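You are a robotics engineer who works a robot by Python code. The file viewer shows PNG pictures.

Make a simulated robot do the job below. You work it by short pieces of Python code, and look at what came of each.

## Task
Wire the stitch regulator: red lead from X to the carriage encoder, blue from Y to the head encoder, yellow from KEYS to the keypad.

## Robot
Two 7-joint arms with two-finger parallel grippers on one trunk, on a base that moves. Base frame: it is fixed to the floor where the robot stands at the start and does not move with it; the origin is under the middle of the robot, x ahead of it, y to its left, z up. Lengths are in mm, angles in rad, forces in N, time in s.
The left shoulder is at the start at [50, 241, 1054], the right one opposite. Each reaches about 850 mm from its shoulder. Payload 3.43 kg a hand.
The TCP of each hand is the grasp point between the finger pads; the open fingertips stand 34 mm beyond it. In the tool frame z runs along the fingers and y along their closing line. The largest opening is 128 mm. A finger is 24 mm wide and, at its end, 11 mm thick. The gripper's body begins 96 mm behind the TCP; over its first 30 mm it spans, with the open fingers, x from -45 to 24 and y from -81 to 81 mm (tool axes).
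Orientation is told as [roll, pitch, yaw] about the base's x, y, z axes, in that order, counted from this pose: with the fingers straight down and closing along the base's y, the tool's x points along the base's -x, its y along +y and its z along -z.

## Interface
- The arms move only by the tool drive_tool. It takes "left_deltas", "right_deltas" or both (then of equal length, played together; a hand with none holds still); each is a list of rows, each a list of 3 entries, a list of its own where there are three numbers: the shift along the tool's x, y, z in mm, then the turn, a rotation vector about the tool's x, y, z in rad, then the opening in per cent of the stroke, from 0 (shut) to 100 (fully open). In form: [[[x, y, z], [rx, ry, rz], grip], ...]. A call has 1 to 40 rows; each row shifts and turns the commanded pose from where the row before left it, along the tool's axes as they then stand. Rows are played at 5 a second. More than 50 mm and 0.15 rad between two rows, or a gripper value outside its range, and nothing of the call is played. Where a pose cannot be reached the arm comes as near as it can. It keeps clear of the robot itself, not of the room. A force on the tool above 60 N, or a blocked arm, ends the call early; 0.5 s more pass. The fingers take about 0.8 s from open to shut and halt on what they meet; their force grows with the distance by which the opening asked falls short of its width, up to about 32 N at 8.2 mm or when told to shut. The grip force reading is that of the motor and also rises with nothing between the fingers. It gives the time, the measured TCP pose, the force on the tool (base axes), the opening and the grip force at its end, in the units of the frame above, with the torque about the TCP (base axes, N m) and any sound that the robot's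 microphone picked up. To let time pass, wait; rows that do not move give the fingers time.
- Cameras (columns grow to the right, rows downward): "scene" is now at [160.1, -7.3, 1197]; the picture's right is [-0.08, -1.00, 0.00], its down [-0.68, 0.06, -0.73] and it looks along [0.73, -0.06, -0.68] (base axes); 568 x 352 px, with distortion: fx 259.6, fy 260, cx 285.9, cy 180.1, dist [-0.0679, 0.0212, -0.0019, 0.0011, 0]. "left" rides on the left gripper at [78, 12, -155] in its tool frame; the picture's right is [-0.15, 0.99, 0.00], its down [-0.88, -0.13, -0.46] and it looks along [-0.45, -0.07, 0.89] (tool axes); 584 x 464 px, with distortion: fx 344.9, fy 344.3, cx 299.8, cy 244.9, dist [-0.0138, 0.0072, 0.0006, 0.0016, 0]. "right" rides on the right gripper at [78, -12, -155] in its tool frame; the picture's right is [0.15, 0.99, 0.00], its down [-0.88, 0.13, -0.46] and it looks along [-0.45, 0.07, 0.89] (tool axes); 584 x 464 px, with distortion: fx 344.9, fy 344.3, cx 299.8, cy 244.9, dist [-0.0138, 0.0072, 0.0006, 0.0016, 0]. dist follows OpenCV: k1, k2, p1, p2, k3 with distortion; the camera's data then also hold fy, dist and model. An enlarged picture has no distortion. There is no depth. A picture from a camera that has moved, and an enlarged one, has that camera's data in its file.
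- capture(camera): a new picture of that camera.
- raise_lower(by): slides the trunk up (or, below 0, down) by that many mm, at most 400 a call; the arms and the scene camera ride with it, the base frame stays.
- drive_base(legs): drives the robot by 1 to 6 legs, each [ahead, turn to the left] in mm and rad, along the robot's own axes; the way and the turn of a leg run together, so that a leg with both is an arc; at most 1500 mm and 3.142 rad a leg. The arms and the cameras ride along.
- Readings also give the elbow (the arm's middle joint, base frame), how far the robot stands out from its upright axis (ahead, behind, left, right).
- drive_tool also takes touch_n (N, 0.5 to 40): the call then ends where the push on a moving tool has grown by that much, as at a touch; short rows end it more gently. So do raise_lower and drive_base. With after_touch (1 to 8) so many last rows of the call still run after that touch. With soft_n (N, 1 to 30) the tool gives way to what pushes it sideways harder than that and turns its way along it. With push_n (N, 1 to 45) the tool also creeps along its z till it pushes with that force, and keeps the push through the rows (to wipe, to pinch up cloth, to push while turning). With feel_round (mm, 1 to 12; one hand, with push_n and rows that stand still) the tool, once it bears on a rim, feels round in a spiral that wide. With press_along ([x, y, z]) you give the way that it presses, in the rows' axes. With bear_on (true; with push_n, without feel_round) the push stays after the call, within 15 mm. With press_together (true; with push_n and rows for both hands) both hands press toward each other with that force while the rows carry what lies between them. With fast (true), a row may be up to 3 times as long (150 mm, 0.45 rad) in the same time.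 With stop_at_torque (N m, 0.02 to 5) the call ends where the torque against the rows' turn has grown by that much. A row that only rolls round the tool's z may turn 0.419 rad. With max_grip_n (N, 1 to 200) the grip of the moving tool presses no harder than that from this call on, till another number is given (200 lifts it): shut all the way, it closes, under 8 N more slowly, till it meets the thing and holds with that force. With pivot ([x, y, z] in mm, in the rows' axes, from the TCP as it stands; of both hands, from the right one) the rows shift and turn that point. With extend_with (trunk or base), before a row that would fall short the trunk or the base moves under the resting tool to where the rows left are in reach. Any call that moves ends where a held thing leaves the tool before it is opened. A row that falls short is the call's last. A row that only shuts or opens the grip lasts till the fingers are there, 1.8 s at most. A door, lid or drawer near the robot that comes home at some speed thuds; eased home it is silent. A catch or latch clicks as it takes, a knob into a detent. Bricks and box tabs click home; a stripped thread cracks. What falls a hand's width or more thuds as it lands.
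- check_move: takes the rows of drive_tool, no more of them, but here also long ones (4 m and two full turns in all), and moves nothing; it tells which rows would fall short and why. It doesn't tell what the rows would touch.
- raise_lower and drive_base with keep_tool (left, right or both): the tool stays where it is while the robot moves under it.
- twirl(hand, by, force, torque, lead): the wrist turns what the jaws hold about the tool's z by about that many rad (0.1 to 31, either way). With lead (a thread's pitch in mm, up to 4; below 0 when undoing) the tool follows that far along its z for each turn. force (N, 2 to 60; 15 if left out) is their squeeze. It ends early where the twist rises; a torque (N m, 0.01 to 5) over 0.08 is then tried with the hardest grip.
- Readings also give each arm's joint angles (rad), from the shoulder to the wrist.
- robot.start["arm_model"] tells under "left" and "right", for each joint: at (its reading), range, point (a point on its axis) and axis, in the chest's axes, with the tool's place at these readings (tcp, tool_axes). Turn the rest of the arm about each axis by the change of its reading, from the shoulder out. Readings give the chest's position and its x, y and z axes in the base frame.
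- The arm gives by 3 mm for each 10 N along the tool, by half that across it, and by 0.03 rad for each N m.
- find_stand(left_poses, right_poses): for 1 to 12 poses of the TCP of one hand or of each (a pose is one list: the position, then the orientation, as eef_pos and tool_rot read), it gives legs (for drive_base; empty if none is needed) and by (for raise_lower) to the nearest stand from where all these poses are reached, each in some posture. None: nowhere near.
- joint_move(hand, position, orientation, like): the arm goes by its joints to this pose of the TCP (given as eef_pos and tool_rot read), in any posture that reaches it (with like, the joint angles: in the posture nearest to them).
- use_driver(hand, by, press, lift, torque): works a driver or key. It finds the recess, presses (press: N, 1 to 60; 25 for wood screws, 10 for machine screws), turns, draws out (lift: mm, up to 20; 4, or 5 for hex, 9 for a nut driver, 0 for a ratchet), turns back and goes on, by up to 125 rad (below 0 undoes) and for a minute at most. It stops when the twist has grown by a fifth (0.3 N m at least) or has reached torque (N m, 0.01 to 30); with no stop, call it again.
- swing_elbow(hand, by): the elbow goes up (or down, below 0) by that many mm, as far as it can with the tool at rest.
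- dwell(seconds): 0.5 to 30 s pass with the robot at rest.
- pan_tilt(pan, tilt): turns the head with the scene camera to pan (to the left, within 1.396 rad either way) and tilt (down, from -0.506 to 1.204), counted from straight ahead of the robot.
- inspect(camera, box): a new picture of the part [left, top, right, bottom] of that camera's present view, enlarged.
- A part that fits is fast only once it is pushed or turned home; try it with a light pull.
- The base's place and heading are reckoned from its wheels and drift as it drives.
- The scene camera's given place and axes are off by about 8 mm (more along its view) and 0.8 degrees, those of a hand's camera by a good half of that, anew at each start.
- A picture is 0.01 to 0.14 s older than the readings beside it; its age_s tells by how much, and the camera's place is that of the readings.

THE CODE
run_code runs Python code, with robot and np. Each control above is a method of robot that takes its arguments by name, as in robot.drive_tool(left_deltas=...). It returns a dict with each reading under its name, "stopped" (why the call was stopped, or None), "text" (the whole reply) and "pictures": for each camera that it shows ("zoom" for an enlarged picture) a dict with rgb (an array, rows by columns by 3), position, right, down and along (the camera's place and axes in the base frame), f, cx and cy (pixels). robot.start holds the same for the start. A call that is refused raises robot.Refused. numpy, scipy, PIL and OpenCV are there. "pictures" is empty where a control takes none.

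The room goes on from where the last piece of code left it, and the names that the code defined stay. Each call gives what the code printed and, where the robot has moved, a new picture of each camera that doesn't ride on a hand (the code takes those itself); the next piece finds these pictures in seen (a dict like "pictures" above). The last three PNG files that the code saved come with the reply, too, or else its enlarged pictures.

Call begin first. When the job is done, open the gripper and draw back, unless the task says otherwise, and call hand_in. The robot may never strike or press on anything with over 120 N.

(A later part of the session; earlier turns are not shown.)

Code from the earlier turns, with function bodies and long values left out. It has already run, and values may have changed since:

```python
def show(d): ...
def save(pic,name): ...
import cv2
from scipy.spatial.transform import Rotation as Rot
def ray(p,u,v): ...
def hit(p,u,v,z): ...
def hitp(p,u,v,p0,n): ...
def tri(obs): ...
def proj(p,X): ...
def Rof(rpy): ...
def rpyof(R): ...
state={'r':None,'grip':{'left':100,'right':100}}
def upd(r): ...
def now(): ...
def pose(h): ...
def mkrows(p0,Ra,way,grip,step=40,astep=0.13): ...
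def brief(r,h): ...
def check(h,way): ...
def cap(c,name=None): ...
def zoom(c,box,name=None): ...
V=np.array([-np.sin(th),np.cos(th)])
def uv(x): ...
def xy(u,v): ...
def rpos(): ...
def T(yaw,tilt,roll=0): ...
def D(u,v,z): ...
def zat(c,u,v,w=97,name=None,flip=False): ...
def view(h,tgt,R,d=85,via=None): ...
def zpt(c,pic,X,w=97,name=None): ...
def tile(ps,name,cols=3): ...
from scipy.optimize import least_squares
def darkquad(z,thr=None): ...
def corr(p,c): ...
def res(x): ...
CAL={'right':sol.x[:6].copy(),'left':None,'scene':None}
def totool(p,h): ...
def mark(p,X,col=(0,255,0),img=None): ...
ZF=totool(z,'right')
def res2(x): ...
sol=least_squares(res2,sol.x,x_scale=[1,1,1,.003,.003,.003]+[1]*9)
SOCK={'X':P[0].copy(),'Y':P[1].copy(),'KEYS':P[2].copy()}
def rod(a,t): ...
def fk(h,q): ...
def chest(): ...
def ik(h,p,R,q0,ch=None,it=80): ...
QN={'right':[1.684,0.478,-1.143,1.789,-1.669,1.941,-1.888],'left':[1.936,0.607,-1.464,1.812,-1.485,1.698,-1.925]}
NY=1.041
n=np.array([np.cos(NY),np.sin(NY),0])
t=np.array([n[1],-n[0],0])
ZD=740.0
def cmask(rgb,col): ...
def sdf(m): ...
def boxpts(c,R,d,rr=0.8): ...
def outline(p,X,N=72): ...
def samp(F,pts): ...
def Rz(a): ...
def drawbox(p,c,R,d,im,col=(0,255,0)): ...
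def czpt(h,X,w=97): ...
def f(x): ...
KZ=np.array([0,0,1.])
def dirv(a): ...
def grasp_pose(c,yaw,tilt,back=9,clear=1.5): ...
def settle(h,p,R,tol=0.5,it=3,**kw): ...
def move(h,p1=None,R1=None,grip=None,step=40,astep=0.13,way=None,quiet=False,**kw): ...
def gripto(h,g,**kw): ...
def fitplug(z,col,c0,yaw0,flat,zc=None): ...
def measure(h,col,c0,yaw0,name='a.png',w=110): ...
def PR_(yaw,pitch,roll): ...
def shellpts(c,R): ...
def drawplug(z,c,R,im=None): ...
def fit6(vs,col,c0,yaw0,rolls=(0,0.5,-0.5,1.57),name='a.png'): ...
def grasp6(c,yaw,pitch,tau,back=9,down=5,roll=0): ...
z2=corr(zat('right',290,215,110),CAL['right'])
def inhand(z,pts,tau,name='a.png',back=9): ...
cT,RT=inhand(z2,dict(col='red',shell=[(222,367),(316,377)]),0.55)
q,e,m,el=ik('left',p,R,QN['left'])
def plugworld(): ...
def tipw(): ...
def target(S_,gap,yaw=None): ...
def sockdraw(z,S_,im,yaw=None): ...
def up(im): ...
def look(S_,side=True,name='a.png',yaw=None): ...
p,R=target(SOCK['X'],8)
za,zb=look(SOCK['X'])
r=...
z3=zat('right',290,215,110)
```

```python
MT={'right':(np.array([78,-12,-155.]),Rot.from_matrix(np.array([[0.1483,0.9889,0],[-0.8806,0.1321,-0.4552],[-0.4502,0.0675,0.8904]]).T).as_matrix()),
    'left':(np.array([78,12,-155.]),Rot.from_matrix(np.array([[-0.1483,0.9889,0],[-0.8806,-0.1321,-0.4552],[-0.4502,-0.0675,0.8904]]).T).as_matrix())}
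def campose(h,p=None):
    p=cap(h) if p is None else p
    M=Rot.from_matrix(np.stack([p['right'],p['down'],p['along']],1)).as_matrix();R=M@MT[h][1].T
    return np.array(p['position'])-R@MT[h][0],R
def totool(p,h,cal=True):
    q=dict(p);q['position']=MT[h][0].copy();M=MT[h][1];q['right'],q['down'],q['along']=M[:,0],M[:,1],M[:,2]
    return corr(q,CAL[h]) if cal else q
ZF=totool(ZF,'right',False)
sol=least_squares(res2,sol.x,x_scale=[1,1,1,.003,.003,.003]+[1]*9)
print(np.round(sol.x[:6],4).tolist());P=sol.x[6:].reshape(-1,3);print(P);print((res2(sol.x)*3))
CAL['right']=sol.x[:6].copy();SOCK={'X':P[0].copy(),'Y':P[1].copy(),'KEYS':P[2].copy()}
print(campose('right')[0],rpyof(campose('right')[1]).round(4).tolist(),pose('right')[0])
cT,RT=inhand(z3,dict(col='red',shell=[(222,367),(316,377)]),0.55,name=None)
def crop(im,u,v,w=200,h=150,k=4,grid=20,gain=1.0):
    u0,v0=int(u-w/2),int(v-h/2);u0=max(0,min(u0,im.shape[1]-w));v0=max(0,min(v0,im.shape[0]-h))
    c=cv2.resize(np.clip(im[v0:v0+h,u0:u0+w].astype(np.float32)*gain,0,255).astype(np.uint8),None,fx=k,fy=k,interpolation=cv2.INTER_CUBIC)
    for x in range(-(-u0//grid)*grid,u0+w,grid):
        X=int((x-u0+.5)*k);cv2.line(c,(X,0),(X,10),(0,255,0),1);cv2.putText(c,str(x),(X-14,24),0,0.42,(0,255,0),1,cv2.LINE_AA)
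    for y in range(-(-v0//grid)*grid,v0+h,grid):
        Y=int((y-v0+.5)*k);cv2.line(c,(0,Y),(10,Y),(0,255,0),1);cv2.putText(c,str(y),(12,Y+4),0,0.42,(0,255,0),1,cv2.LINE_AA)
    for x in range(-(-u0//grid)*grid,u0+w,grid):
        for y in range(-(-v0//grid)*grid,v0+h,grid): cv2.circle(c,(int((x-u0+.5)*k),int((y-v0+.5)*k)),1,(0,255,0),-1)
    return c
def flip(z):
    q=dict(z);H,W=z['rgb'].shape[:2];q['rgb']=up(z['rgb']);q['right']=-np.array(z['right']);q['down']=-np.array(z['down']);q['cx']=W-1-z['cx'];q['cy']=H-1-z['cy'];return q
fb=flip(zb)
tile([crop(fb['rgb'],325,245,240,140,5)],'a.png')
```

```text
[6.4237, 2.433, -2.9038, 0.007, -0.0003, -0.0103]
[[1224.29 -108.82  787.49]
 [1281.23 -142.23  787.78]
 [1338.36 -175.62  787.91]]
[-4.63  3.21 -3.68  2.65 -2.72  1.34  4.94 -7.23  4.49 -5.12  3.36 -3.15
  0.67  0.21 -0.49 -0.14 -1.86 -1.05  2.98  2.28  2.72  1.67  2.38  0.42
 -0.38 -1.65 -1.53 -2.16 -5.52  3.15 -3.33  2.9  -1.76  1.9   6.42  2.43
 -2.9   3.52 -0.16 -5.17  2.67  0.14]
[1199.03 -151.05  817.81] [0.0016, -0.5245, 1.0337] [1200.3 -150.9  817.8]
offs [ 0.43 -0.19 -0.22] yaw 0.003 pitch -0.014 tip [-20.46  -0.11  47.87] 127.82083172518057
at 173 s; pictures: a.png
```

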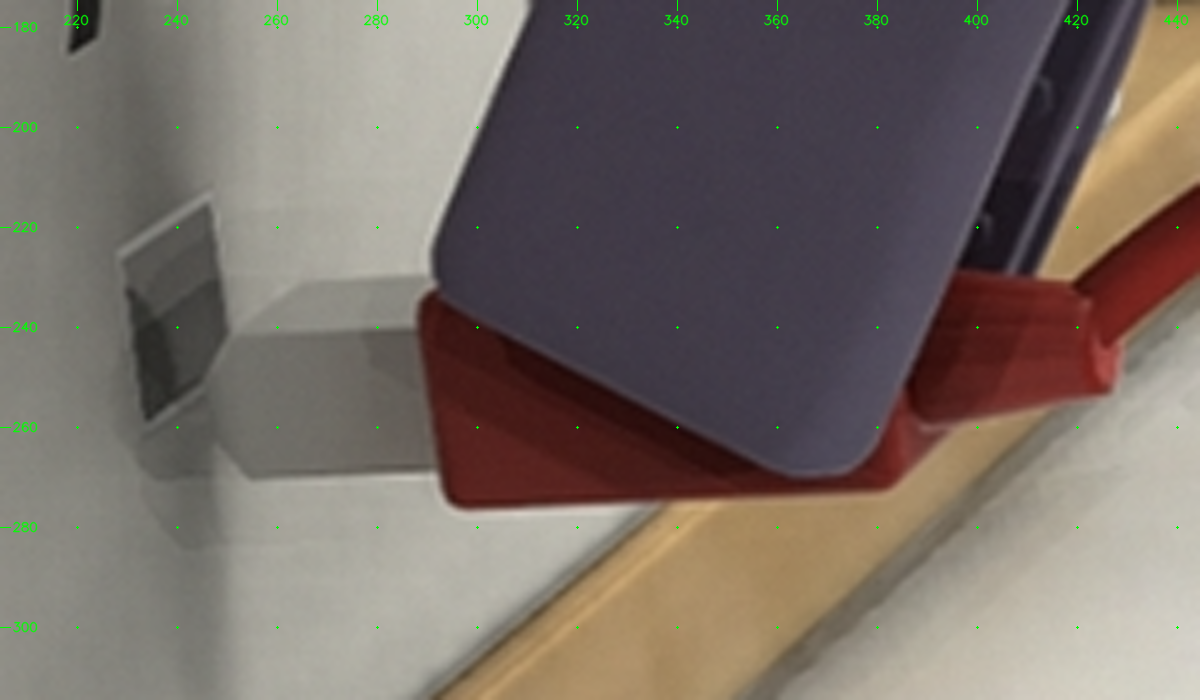

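```python
def recal(z,h):
    return z
fa=flip(czpt('right',(tipw()+SOCK['X'])/2,97));tile([crop(fa['rgb'],290,215,200,140,5,gain=1.8)],'a.png')
Sa,e1=tri([(fa,236,166),(fb,229.5,227.5)]);Pa,e2=tri([(fa,233,226),(fb,252,242)])
print(Sa,e1,Pa,e2)
dS=Sa+t*6.45-KZ*4.55;dP=Pa+t*5.85-KZ*4+n*2
print('sock',dS,SOCK['X'],'d',(dP-dS)@n,(dP-dS)@t,(dP-dS)[2])
c,R=plugworld();print('model tip',tipw(),dP)
```

```text
[1219.75 -104.83  789.82] [1.13, 1.13] [1217.6  -109.86  785.36] [1.06, 1.06]
sock [1225.31 -108.09  785.27] [1224.29 -108.82  787.49] d -3.4284981156263323 0.0883340360918459 -3.917292247344335
model tip [1221.69 -115.18  786.55] [1223.66 -111.09  781.36]
at 173 s; pictures: a.png
```

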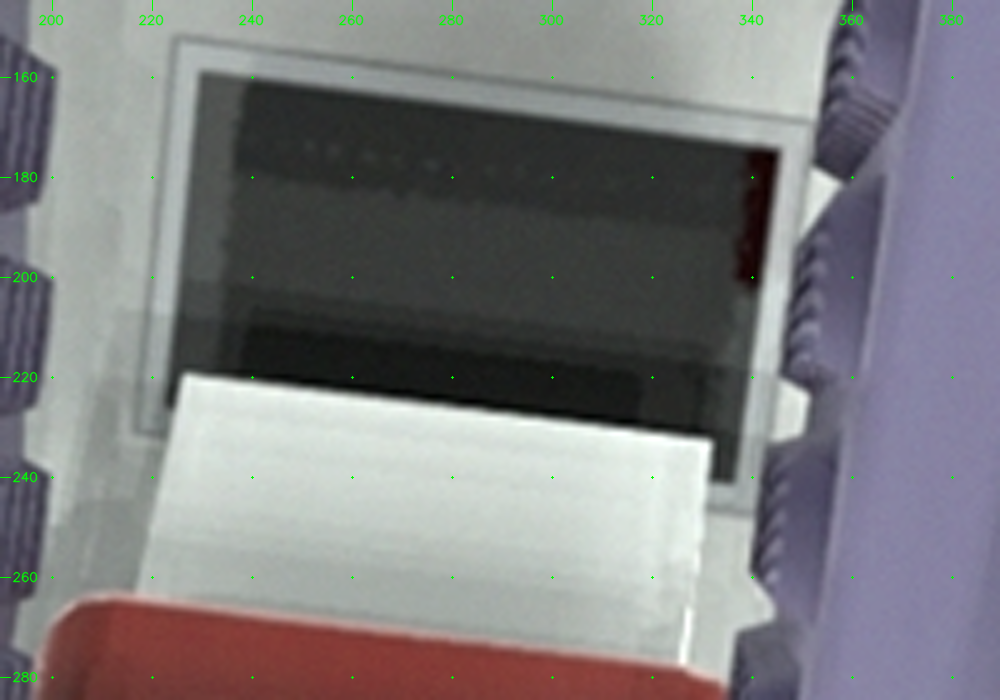

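```python
def plugworld():
    p,R=campose('right');return p+R@cT,R@RT
def setoff(S_,al,ri,upv,yaw=None):
    global cT
    yaw=NY if yaw is None else yaw
    a=dirv(yaw);b=np.array([a[1],-a[0],0])
    p,R=campose('right');want=S_+a*al+b*ri+KZ*upv
    cT=cT+R.T@(want-tipw())
def nudge(h,d,dR=None,**kw):
    p,R=pose(h);rv=[0,0,0] if dR is None else (R.T@np.array(dR)).tolist()
    r=upd(robot.drive_tool(**{h+'_deltas':[[(R.T@np.array(d)).tolist(),rv,state['grip'][h]],[[0,0,0],[0,0,0],state['grip'][h]]]},**kw));return r
def csettle(p,R,tol=0.4,it=4):
    for i in range(it):
        now();p0,R0_=campose('right');rv=Rot.from_matrix(R@R0_.T).as_rotvec()
        if np.linalg.norm(p0-p)<tol and np.linalg.norm(rv)<0.006: break
        nudge('right',(p-p0)*0.8,rv*0.8)
setoff(SOCK['X'],-3.4,0.1,-3.9)
p,R=target(SOCK['X'],3.4);csettle(p,R)
def look(S_,side=True,name='a.png',yaw=None):
    global fa,fb
    now();c,R=plugworld();tp=tipw()
    fa=flip(czpt('right',S_,97));ims=[crop(fa['rgb'],292,260,220,160,4,gain=1.6)]
    if side:
        fb=flip(czpt('left',S_-n*12,97));ims+=[crop(fb['rgb'],295,240,220,160,4)]
    tile(ims,name,2);d=tp-S_;print('tip-sock along,right,up',np.round([d@n,d@t,d[2]],2),'axis',np.round(R[:,0]-n,3).tolist(),'F',state['r']['right_mean force'])
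look(SOCK['X'])
```

```text
tip-sock along,right,up [-2.65 -1.37  0.69] axis [0.0, -0.0, -0.006] F [-0.24, -0.19, -0.02]
at 177 s; pictures: scene, a.png
```

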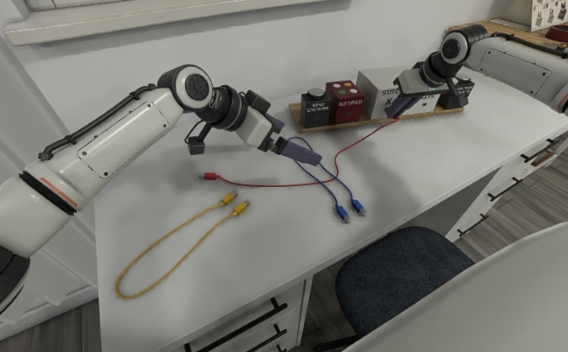

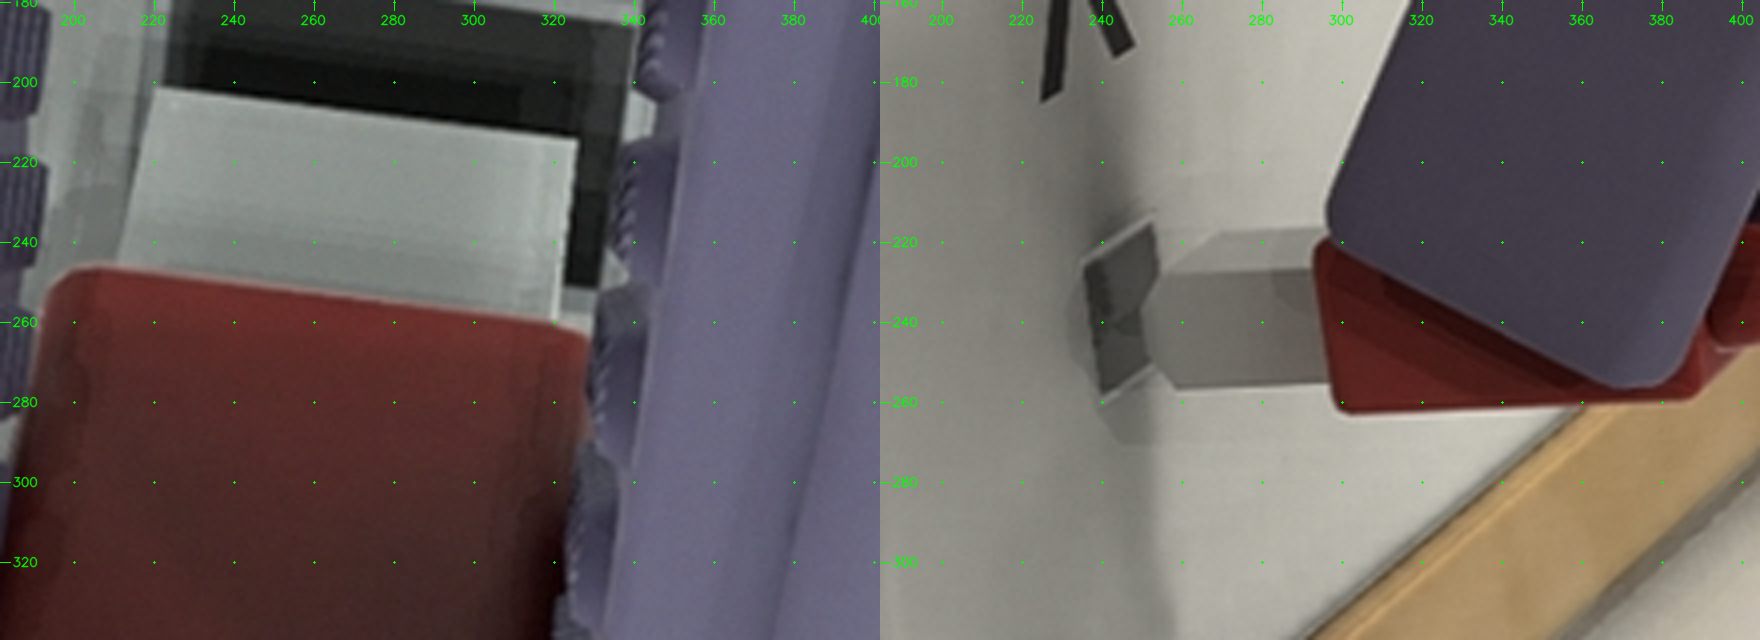

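```python
def push(d,dist,step=0.5,touch=8,h='right'):
    p,R=pose(h);N=int(np.ceil(abs(dist)/step));dv=(R.T@(np.array(d)*dist/N)).tolist()
    r=upd(robot.drive_tool(**{h+'_deltas':[[dv,[0,0,0],state['grip'][h]]]*N},touch_n=touch))
    p1,_=pose(h);F=np.array(r[h+'_wrist_force'])
    print('moved along,right,up',np.round([(p1-p)@n,(p1-p)@t,(p1-p)[2]],1),'F along,right,up',np.round([F@n,F@t,F[2]],1),r['stopped'] and r['stopped'][:30],[l for l in r['text'].split('\n') if 'sound' in l.lower() or 'click' in l.lower() or 'hear' in l.lower()])
    return r
nudge('right',t*0.6+KZ*0.2)
r=push(n,7,touch=5)
def look(S_,side=True,name='a.png',yaw=None):
    global fa,fb
    now();c,R=plugworld();tp=tipw()
    fa=flip(czpt('right',S_,97));ims=[crop(fa['rgb'],292,230,220,160,4,gain=1.6)]
    if side:
        fb=flip(czpt('left',S_-n*12,97));ims+=[crop(fb['rgb'],295,240,220,160,4)]
    F=np.array(state['r']['right_mean force'])
    tile(ims,name,2);d=tp-S_;print('tip-sock along,right,up',np.round([d@n,d@t,d[2]],2),'axis',np.round(R[:,0]-n,3).tolist(),'F',np.round([F@n,F@t,F[2]],1))
look(SOCK['X'])
```

```text
moved along,right,up [ 6.7  0.1 -0.4] F along,right,up [-1.7 -0.2  3.5] None []
tip-sock along,right,up [3.13 0.76 0.58] axis [-0.001, 0.001, -0.005] F [-2.6 -0.2  2.1]
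at 181 s; pictures: scene, a.png
```

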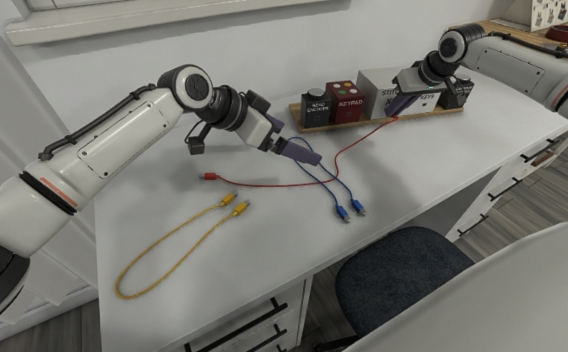

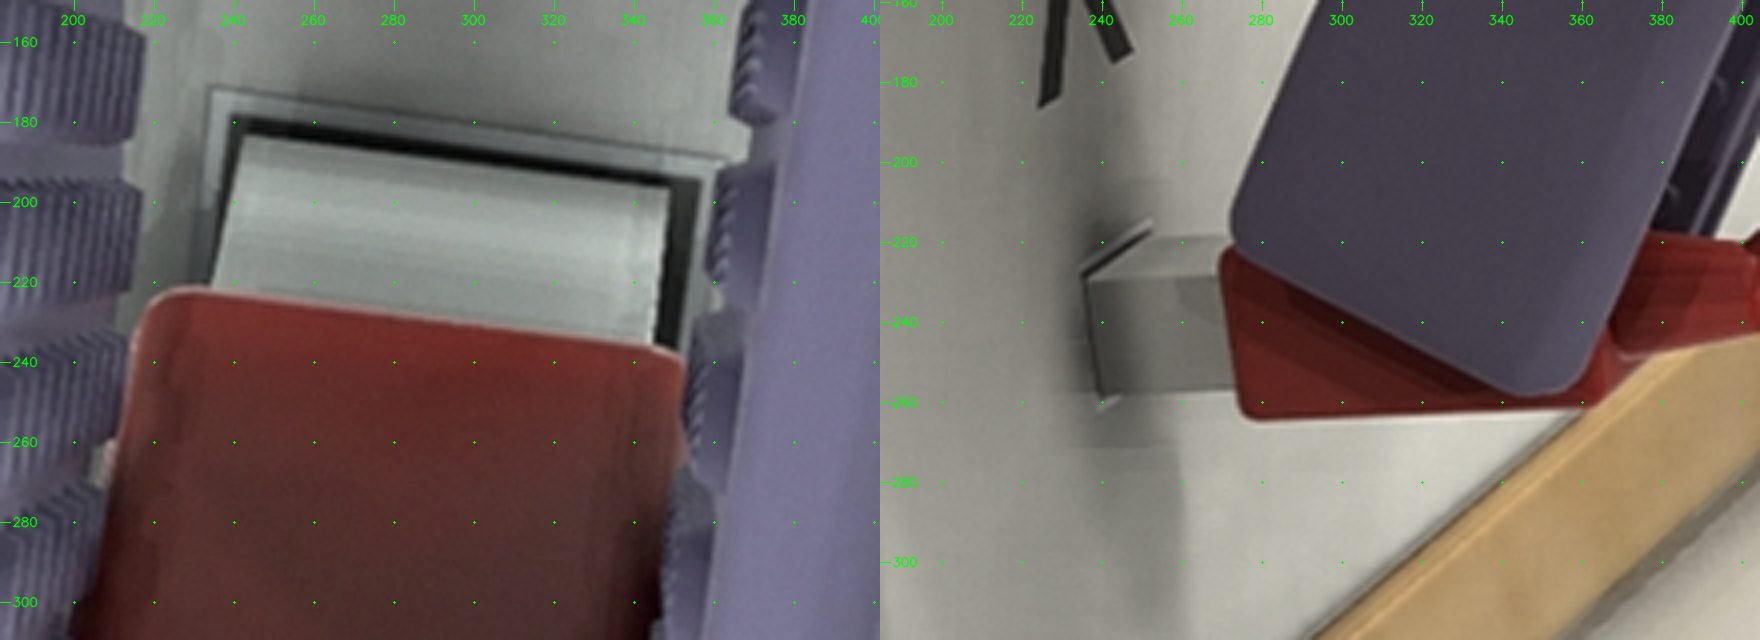

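```python
nudge('right',KZ*0.4+t*0.15)
r=push(n,11,touch=15)
print(r['text'][-400:])
look(SOCK['X'])
```

```text
moved along,right,up [ 8.   0.3 -0.2] F along,right,up [-7.1 -1.4  3.8] None []
61]
right_elbow: [1015.4, -508.3, 1022.3]
right joints allow a turn about the tool's z of: [2.793, -3.142]
trunk travel left (down, up): [-225.0, 176.0]
robot x, y, heading: [465.5, -514.1, 1.294]
stands out: [605.0, 280.0, 300.0, 670.0]
chest position: [462.4, -512.9, 1055.3]
chest axes: [[0.2748, 0.9615, 0.001], [-0.9615, 0.2748, -0.0006], [-0.0009, -0.0008, 1.0]]
head pan, tilt: [-0.499, 0.799]
tip-sock along,right,up [10.6   0.08  1.38] axis [-0.001, 0.001, -0.01] F [-7.9 -0.6  3.5]
at 187 s; pictures: scene, a.png
```

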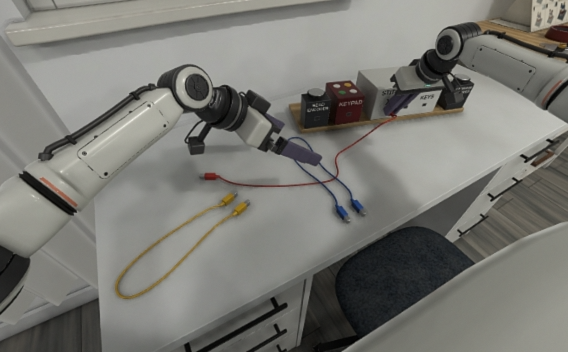

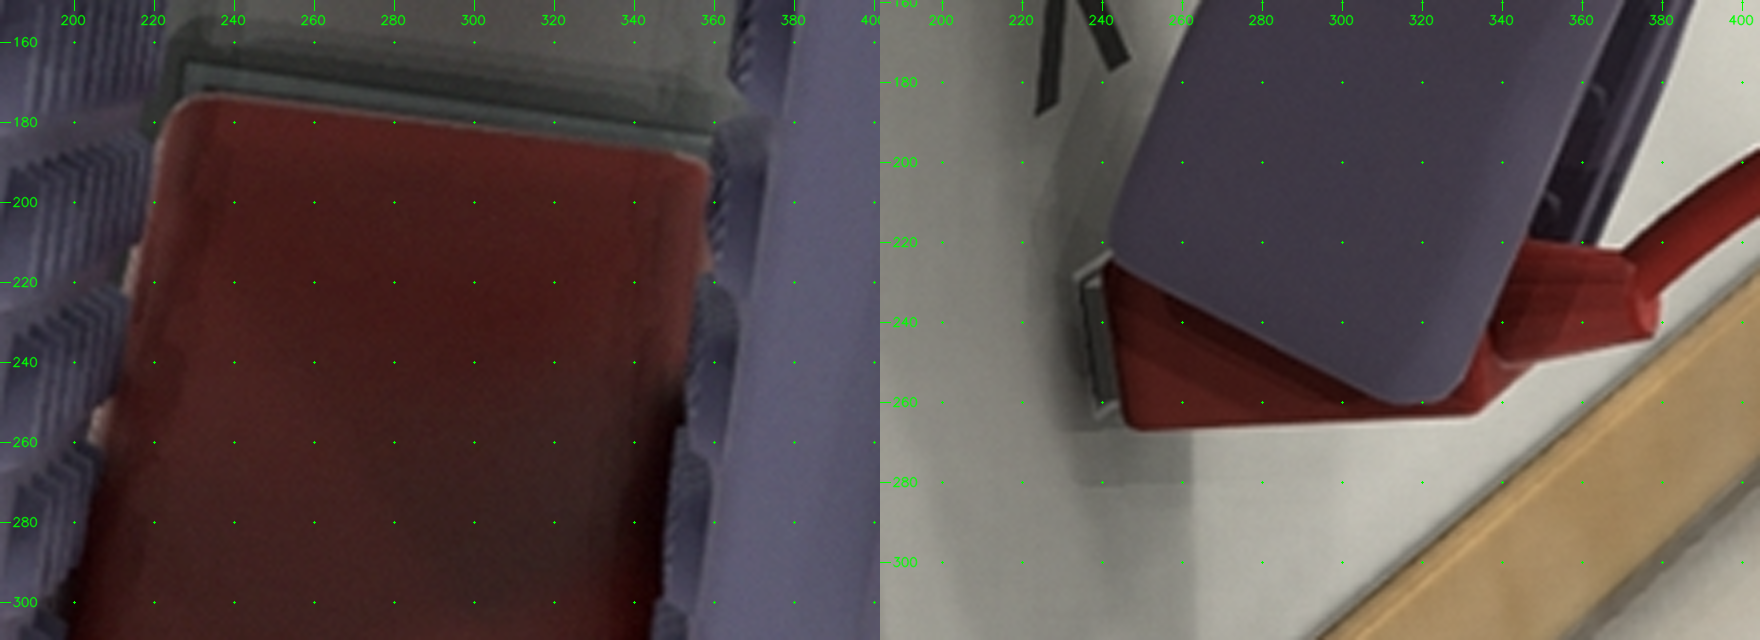

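```python
def sounds(r):
    return [l for l in r['text'].split('\n') if not any(l.startswith(k) for k in('clock','left_','right_','trunk tr','robot x','stands','chest','head pan','right joints allow','left joints allow'))]
def stepin(d=1.0,h='right'):
    r=nudge(h,n*d);s=sounds(r);r=now();F=np.array(r[h+'_mean force']);dd=tipw()-CUR
    print('tip',np.round([dd@n,dd@t,dd[2]],1),'F',np.round([F@n,F@t,F[2]],1),s+sounds(r));return -(F@n)
CUR=SOCK['X']
for i in range(5):
    f=stepin(1.0)
    if f>15: break
look(SOCK['X'])
```

```text
tip [11.3  1.1  1.4] F [-8.6 -1.2  3.6] ['heard: snap']
tip [13.3  0.6 -0. ] F [-8.7 -1.4  3.6] []
tip [12.8  0.9  0.7] F [-12.6  -2.3   4.3] []
tip [13.2  1.7 -0.3] F [-14.6  -2.4   4.8] []
tip [13.   1.3 -0.1] F [-14.6  -1.5   4.6] []
tip-sock along,right,up [13.04  1.3  -0.08] axis [-0.001, 0.0, -0.02] F [-14.9  -1.5   4.7]
at 192 s; pictures: scene, a.png
```

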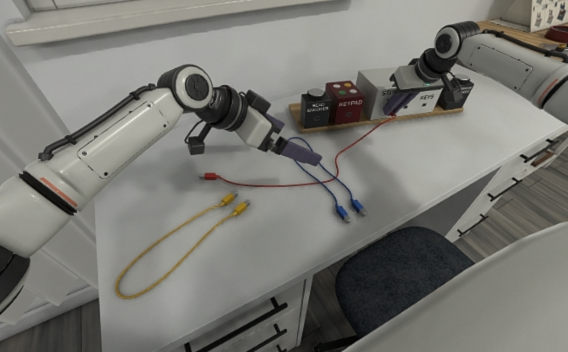

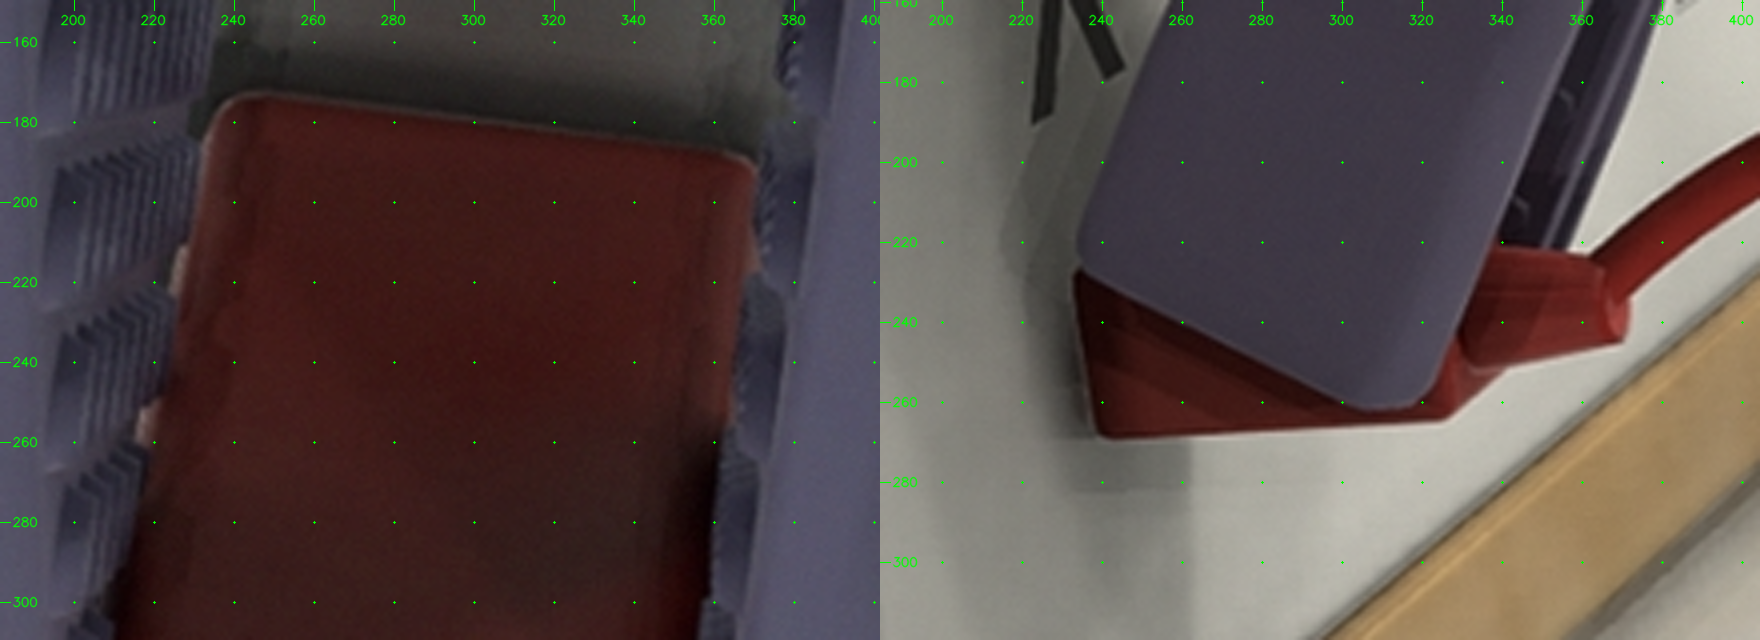

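```python
def relax_and_pull(pull=2.5):
    for i in range(14):
        F=np.array(now()['right_mean force']);f=-(F@n)
        if f<-pull+0.5: break
        d=-np.clip((f+pull)*0.22,0.3,2.0)
        nudge('right',n*d+(F-n*(F@n))*0.1)
    F=np.array(now()['right_mean force']);dd=tipw()-CUR;print('pull: tip',np.round([dd@n,dd@t,dd[2]],1),'F',np.round([F@n,F@t,F[2]],1))
    r=nudge('right',n*(F@n)*0.25)
relax_and_pull()
look(SOCK['X'],name='a.png')
```

```text
pull: tip [12.6  1.2  0.5] F [2.5 1.  1.9]
tip-sock along,right,up [12.63  1.22  0.51] axis [0.001, -0.0, -0.0] F [2.5 0.9 2.3]
at 199 s; pictures: scene, a.png
```

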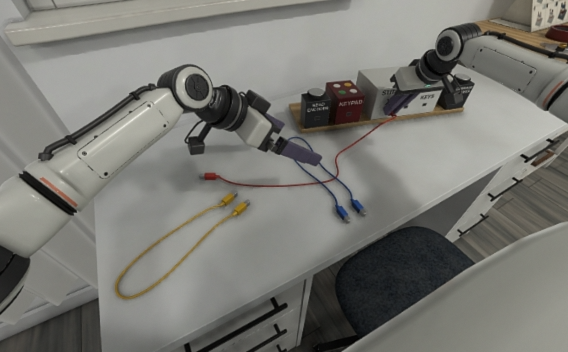

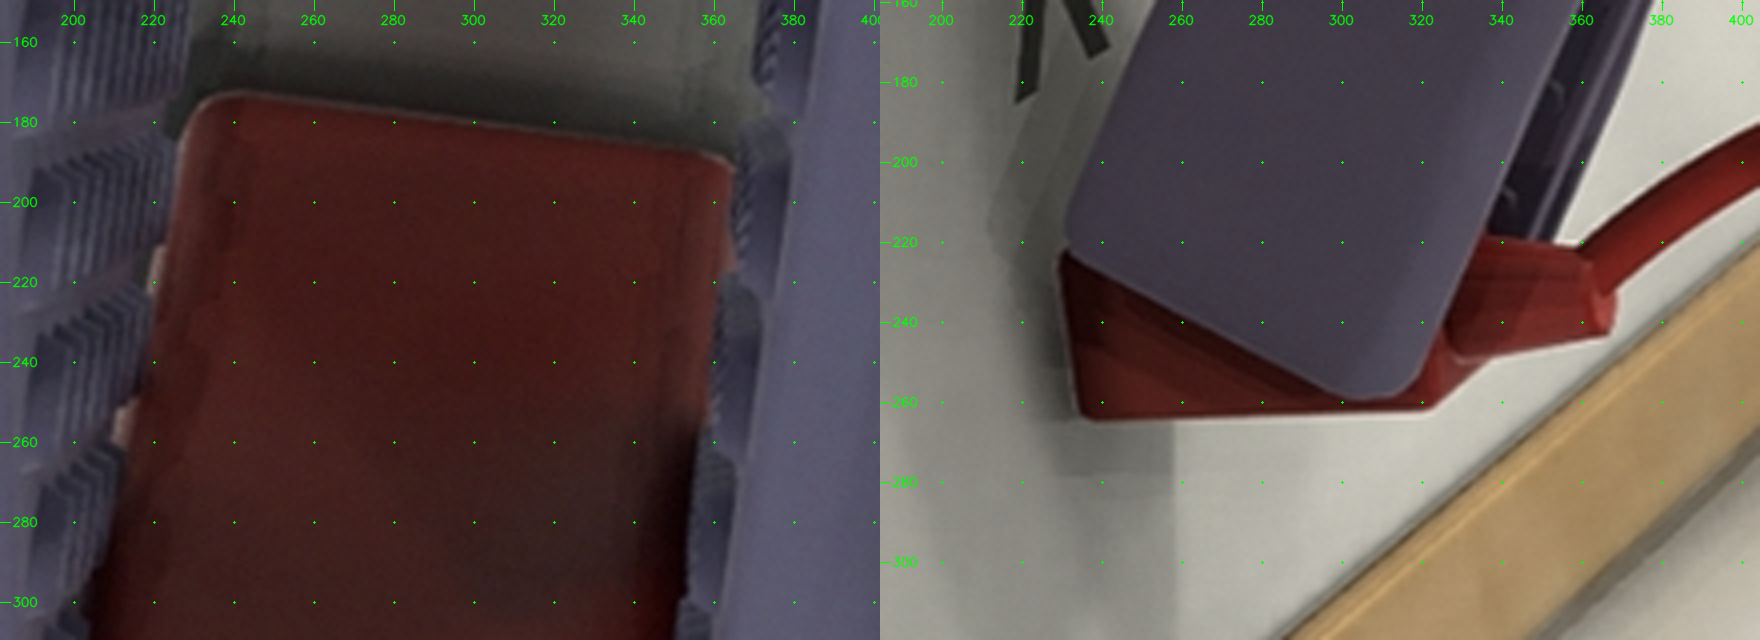

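```python
def release():
    nudge('right',n*0.4)
    r=gripto('right',22);print(sounds(r))
    p,R=pose('right')
    r=move('right',way=[(p+KZ*28-n*7,R),(p+KZ*70-n*50,R)],step=10)
release()
gripto('right',100);now()
ZO=[zat('right',178,200),zat('right',400,232)]
PLs=cap('left');zl=flip(zpt('left',PLs,SOCK['X']-n*20,97))
tile([crop(ZO[0]['rgb'],290,240,130,300,3,gain=1.5),crop(ZO[1]['rgb'],280,230,130,300,3,gain=1.5)],'a.png')
tile([zl,flip(cap('right'))],'b.png')
```

```text
right pos [1208.5, -137.8, 821.2] rot [-0.003, -0.531, 1.041] F [-0.6, -0.2, -0.8] w 27.8 gf 0.0 stop None t 200.9
[]
right pos [1183.3, -181.9, 891.1] rot [-0.003, -0.532, 1.042] F [-0.3, 0.1, -0.1] w 27.8 gf 0.0 stop None t 203.4
right pos [1183.3, -182.0, 891.3] rot [-0.001, -0.532, 1.042] F [-0.2, 0.0, 0.3] w 128.0 gf 0.1 stop None t 204.7
at 205 s; pictures: scene, a.png, b.png
```

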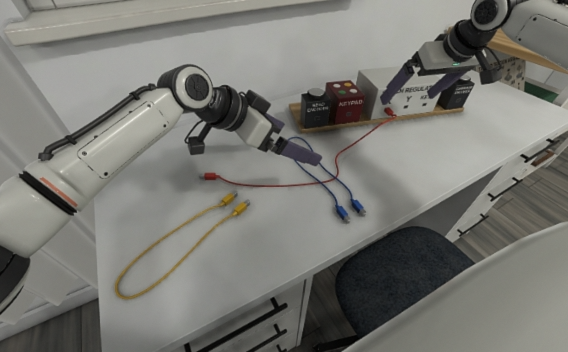

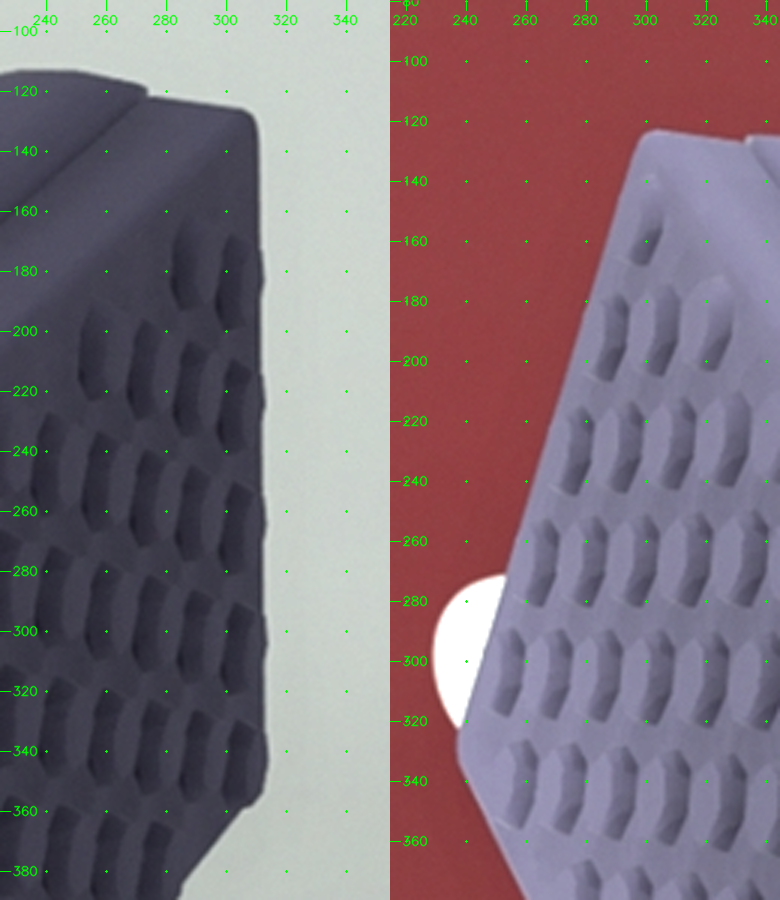

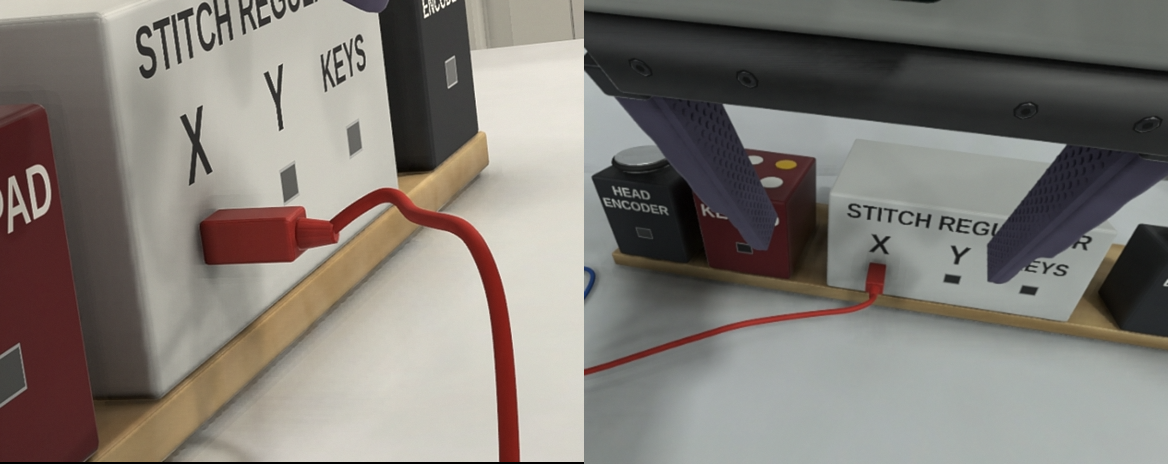

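```python
ZOt=[totool(z,'right',False) for z in ZO]
def res3(x):
    b,hw,zt=x[15:18];c=x[:6];o=list(res(x[:15]))
    o+=list((proj(corr(ZOt[0],c),[[hw,-64-b,zt],[-hw,-64-b,zt]])-[[310.5,126],[312.5,360]]).ravel()/2)
    o+=list((proj(corr(ZOt[1],c),[[hw,64+b,zt],[-hw,64+b,zt]])-[[299,122],[236,332]]).ravel()/2)
    o+=list((proj(corr(ZF,c),[[hw,-7.7-b,zt],[hw,7.7+b,zt]])-[[224,119],[398,145]]).ravel()/2)
    return np.r_[o,(zt-33.7)/0.5,(hw-11.7)/0.7]
sol3=least_squares(res3,np.r_[sol.x,1,11.7,34],x_scale=[1,1,1,.003,.003,.003]+[1]*12)
print(np.round(sol3.x[:6],4).tolist(),sol3.x[15:]);P=sol3.x[6:15].reshape(-1,3);print(P);print(res3(sol3.x))
CAL['right']=sol3.x[:6].copy();SOCK={'X':P[0].copy(),'Y':P[1].copy(),'KEYS':P[2].copy()}
move('left',D(200,180,950),T(0.1,0.7))
move('right',way=[(D(650,170,950),T(1.2,0.4)),(D(480,230,960),T(1.3,0.1))])
O1=corr(cap('right'),CAL['right']);S6=cap('scene')
save(flip(O1),'a.png');zoom('scene',[190,90,430,240],'b.png')
```

```text
[6.6905, 2.7084, -2.2516, 0.0074, -0.0023, -0.0014] [ 0.88 12.05 33.68]
[[1224.11 -109.02  788.32]
 [1280.69 -142.51  788.04]
 [1337.46 -176.01  787.65]]
[-2.13  1.75 -1.77  1.57 -1.35  1.21  1.3  -3.27  1.14 -2.58  0.78 -1.87
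  0.34 -0.3   0.04 -0.44 -0.4  -0.69  0.64  1.6   0.58  1.32  0.61  0.94
  0.2  -0.13 -0.17 -0.4  -1.33  0.38 -0.77  0.27 -0.36 -0.02  2.23  0.9
 -0.75  1.23 -0.39 -0.23  0.51  0.14  0.17 -1.9   0.29  0.45 -0.28  1.87
  0.27  0.06  0.48 -0.38 -0.05  0.5 ]
left pos [624.1, -62.4, 949.3] rot [-0.003, -0.709, 0.1] F [0.0, 0.6, 0.9] w 128.0 gf 0.1 stop None t 207.1
right pos [909.3, -91.1, 961.3] rot [0.002, -0.1, 1.301] F [-0.8, 0.9, -0.6] w 128.0 gf 0.0 stop None t 209.4
at 209 s; pictures: scene, a.png, b.png
```

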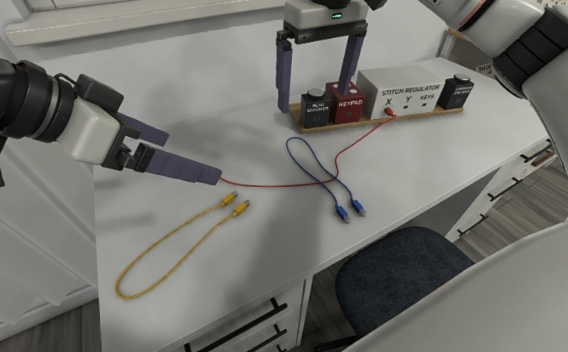

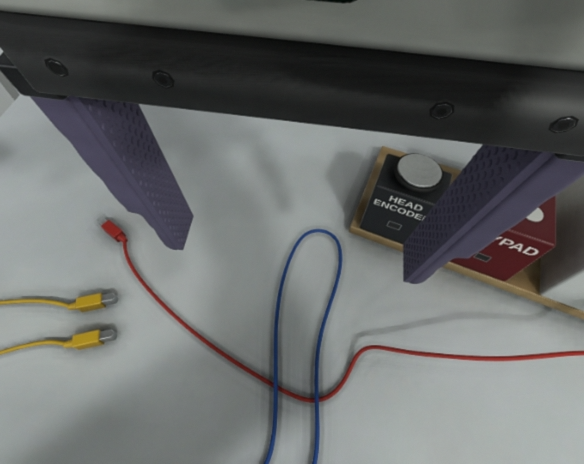

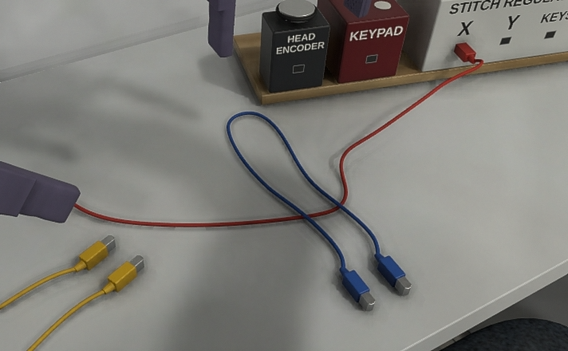

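```python
fO=flip(O1)
ap=hit(fO,318,231,744.5);print(ap,uv(ap),uv(hit(fO,276,380,745)),uv(hit(fO,316,395,745)),uv(hit(fO,283,280,745)),uv(hit(fO,336,280,745)))
R=T(-0.35,0);p=np.array([ap[0],ap[1],ZD+34+0.8])
print(check('right',[(p+KZ*60,R),(p,R)]))
move('right',p+KZ*100,R,grip=18);move('right',p+KZ*25,R,step=15);settle('right',p+KZ*25,R)
z=czpt('right',ap+KZ*5,200)
im=mark(z,[ap,ap+KZ*25]);tile([im],'a.png');print(state['r']['right_joint angles'])
```

```text
[962.8  24.3 744.5] [500.78 356.79] [475.8  182.96] [515.48 175.68] [467.52 286.36] [526.84 295.49]
every row is in reach
right pos [961.8, 22.4, 873.2] rot [0.003, 0.001, -0.356] F [0.6, -0.1, 0.1] w 22.8 gf 0.1 stop None t 213.1
right pos [963.3, 26.4, 800.3] rot [0.002, 0.0, -0.346] F [-0.4, 0.2, -0.1] w 22.8 gf 0.1 stop None t 214.9
[1.539, 0.278, -1.485, 0.264, 1.485, -1.559, 1.621]
at 219 s; pictures: scene, a.png
```

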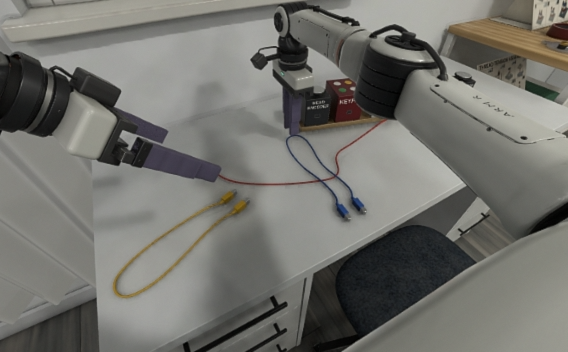

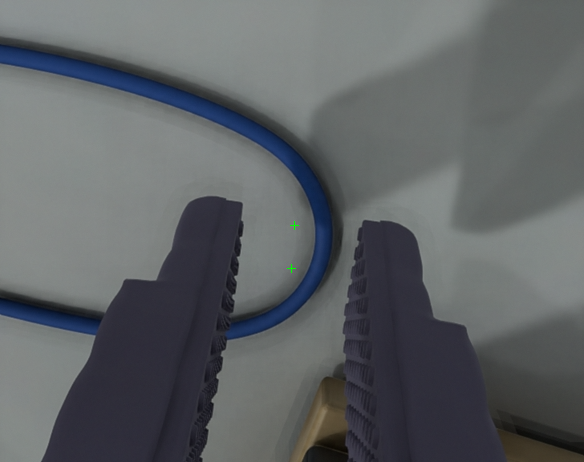

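```python
move('left',D(-40,130,1020),T(1.0,0.4))
ap=hit(z,320,235,743);print(uv(ap))
p=np.array([ap[0],ap[1],ZD+34+0.8])-np.r_[V,0]*2
move('right',p+KZ*6,R,step=6);settle('right',p,R,step=3)
gripto('right',0,max_grip_n=20)
p0,_=pose('right')
move('right',p0+KZ*70-np.r_[V,0]*8,R,step=10)
zoom('scene',[190,90,430,240],'b.png');cap('right','a.png')
```

```text
left pos [381.7, -51.2, 1019.9] rot [0.0, -0.399, 1.003] F [-0.7, 0.6, 0.5] w 128.0 gf 0.1 stop None t 221.0
[503.2  362.84]
  >> right hand out of reach, approached as far as the arm can: row 3 (row 3: the arm is stretched; short by 6.0 mm and 0.0 rad)
  !! short by 11.0 [1.522, 0.237, -1.477, 0.175, 1.48, -1.536, 1.583]
right pos [963.5, 24.5, 791.0] rot [0.001, 0.0, -0.352] F [1.1, -0.7, -0.6] w 22.8 gf 0.1 stop None t 222.1
  >> right hand out of reach, approached as far as the arm can: row 4 (row 4: joint 4 at its end (1 is at the shoulder); short by 4.0 mm and 0.0 rad)
  !! short by 8.9 [1.517, 0.18, -1.471, 0.058, 1.478, -1.518, 1.522]
  >> right hand out of reach, approached as far as the arm can: row 2 (row 2: the arm is stretched; short by 4.0 mm and 0.0 rad)
  !! short by 7.9 [1.504, 0.25, -1.475, 0.194, 1.477, -1.52, 1.59]
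  >> right hand out of reach, approached as far as the arm can: row 3 (row 3: the arm is stretched; short by 3.0 mm and 0.0 rad)
right pos [965.2, 24.1, 775.8] rot [0.004, -0.002, -0.345] F [0.4, 1.1, -0.2] w 3.5 gf 19.7 stop None t 228.0
right pos [962.9, 16.4, 846.2] rot [0.006, -0.005, -0.354] F [-0.6, -1.0, -0.4] w 3.5 gf 19.8 stop None t 230.1
at 230 s; pictures: scene, b.png, a.png
```

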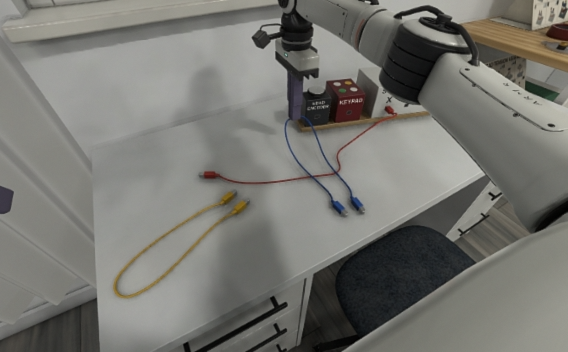

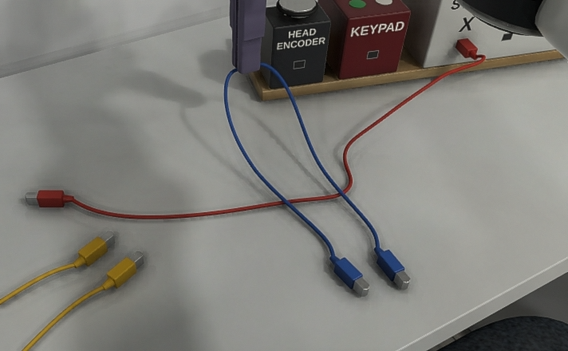

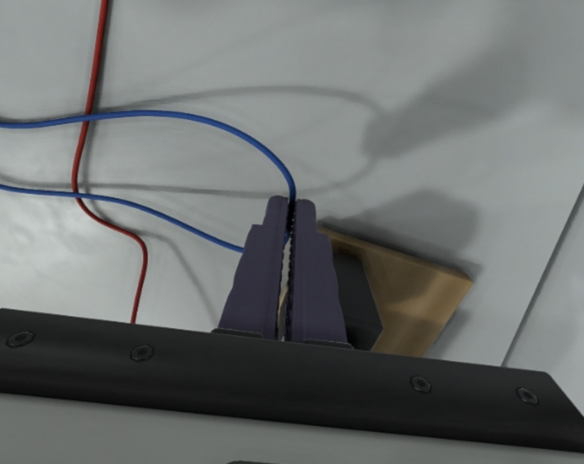

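```python
way=[]
for a in np.linspace(0,1.0,6)[1:]:
    way.append((D(495-268*np.sin(a),88+268*np.cos(a),875),T(-0.35+a,0)))
print(check('right',way))
move('right',way=way,step=12,astep=0.06)
zoom('scene',[130,90,430,290],'b.png')
```

```text
every row is in reach
right pos [709.1, -33.2, 876.5] rot [0.001, 0.002, 0.647] F [-0.2, 0.1, -0.4] w 3.5 gf 19.6 stop None t 235.8
at 236 s; pictures: scene, b.png
```

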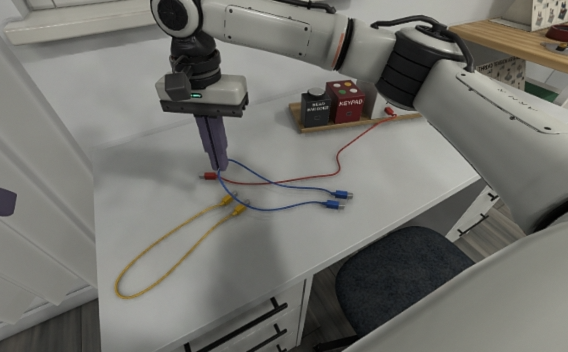

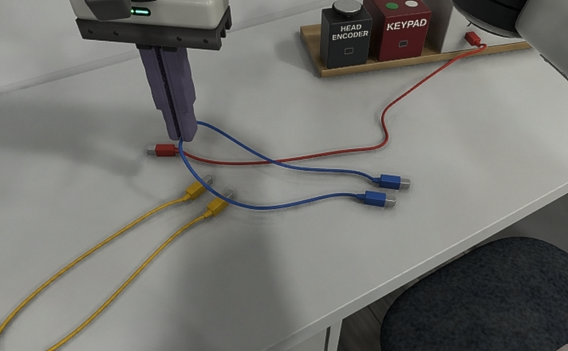

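```python
way=[(D(240,170,872),T(0.9,0)),(D(220,120,860),T(1.1,0)),(D(205,105,810),T(1.2,0)),(D(200,105,778),T(1.2,0))]
print(check('right',way))
move('right',way=way,step=10,astep=0.06)
gripto('right',14,max_grip_n=200)
p,R=pose('right');move('right',p+KZ*70,R,step=15)
move('right',D(330,260,900),T(1.8,0.3))
zoom('scene',[110,90,430,300],'b.png')
```

```text
every row is in reach
right pos [605.7, -138.8, 776.9] rot [0.0, 0.0, 1.202] F [-0.2, 0.1, -0.6] w 3.5 gf 19.7 stop None t 241.0
right pos [605.7, -138.8, 776.9] rot [0.0, 0.0, 1.202] F [0.0, 0.2, 0.4] w 18.4 gf 0.1 stop None t 241.7
right pos [605.0, -138.7, 848.5] rot [0.001, 0.0, 1.202] F [-1.5, -0.5, 0.3] w 18.4 gf 0.1 stop None t 243.2
right pos [769.9, -25.0, 898.1] rot [0.002, -0.293, 1.802] F [0.2, -0.1, -1.0] w 18.4 gf 0.0 stop None t 244.8
at 245 s; pictures: scene, b.png
```

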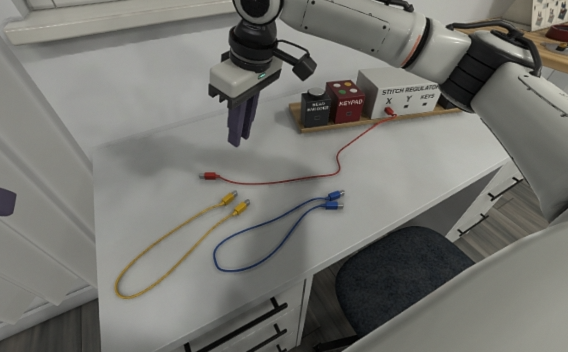

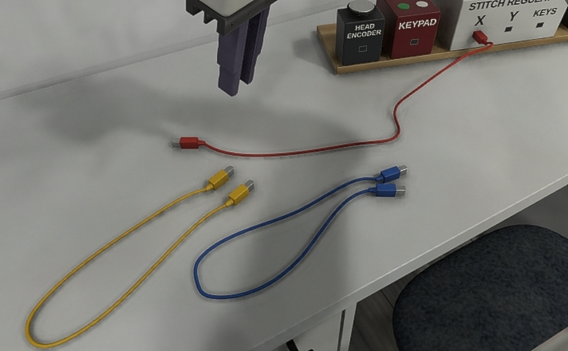

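```python
ZC=742.0
S7=cap('scene');g=hit(S7,208,176,748);print(uv(g))
R=T(2.4,0.45);move('right',g-R[:,2]*85,R,grip=22);now()
o=measure('right','red',g,2.5,w=130)
```

```text
[256.5 335.5]
right pos [752.7, 46.4, 825.6] rot [-0.004, -0.454, 2.403] F [-0.4, -0.3, -1.2] w 28.4 gf 0.0 stop None t 246.3
upright [716.49  51.86 749.  ] yaw 2.436 cost 193 uv [256.03 317.66]
flat [716.12  52.55 748.  ] yaw 2.493 cost 285 uv [255.49 318.22]
at 247 s; pictures: scene, a.png
```

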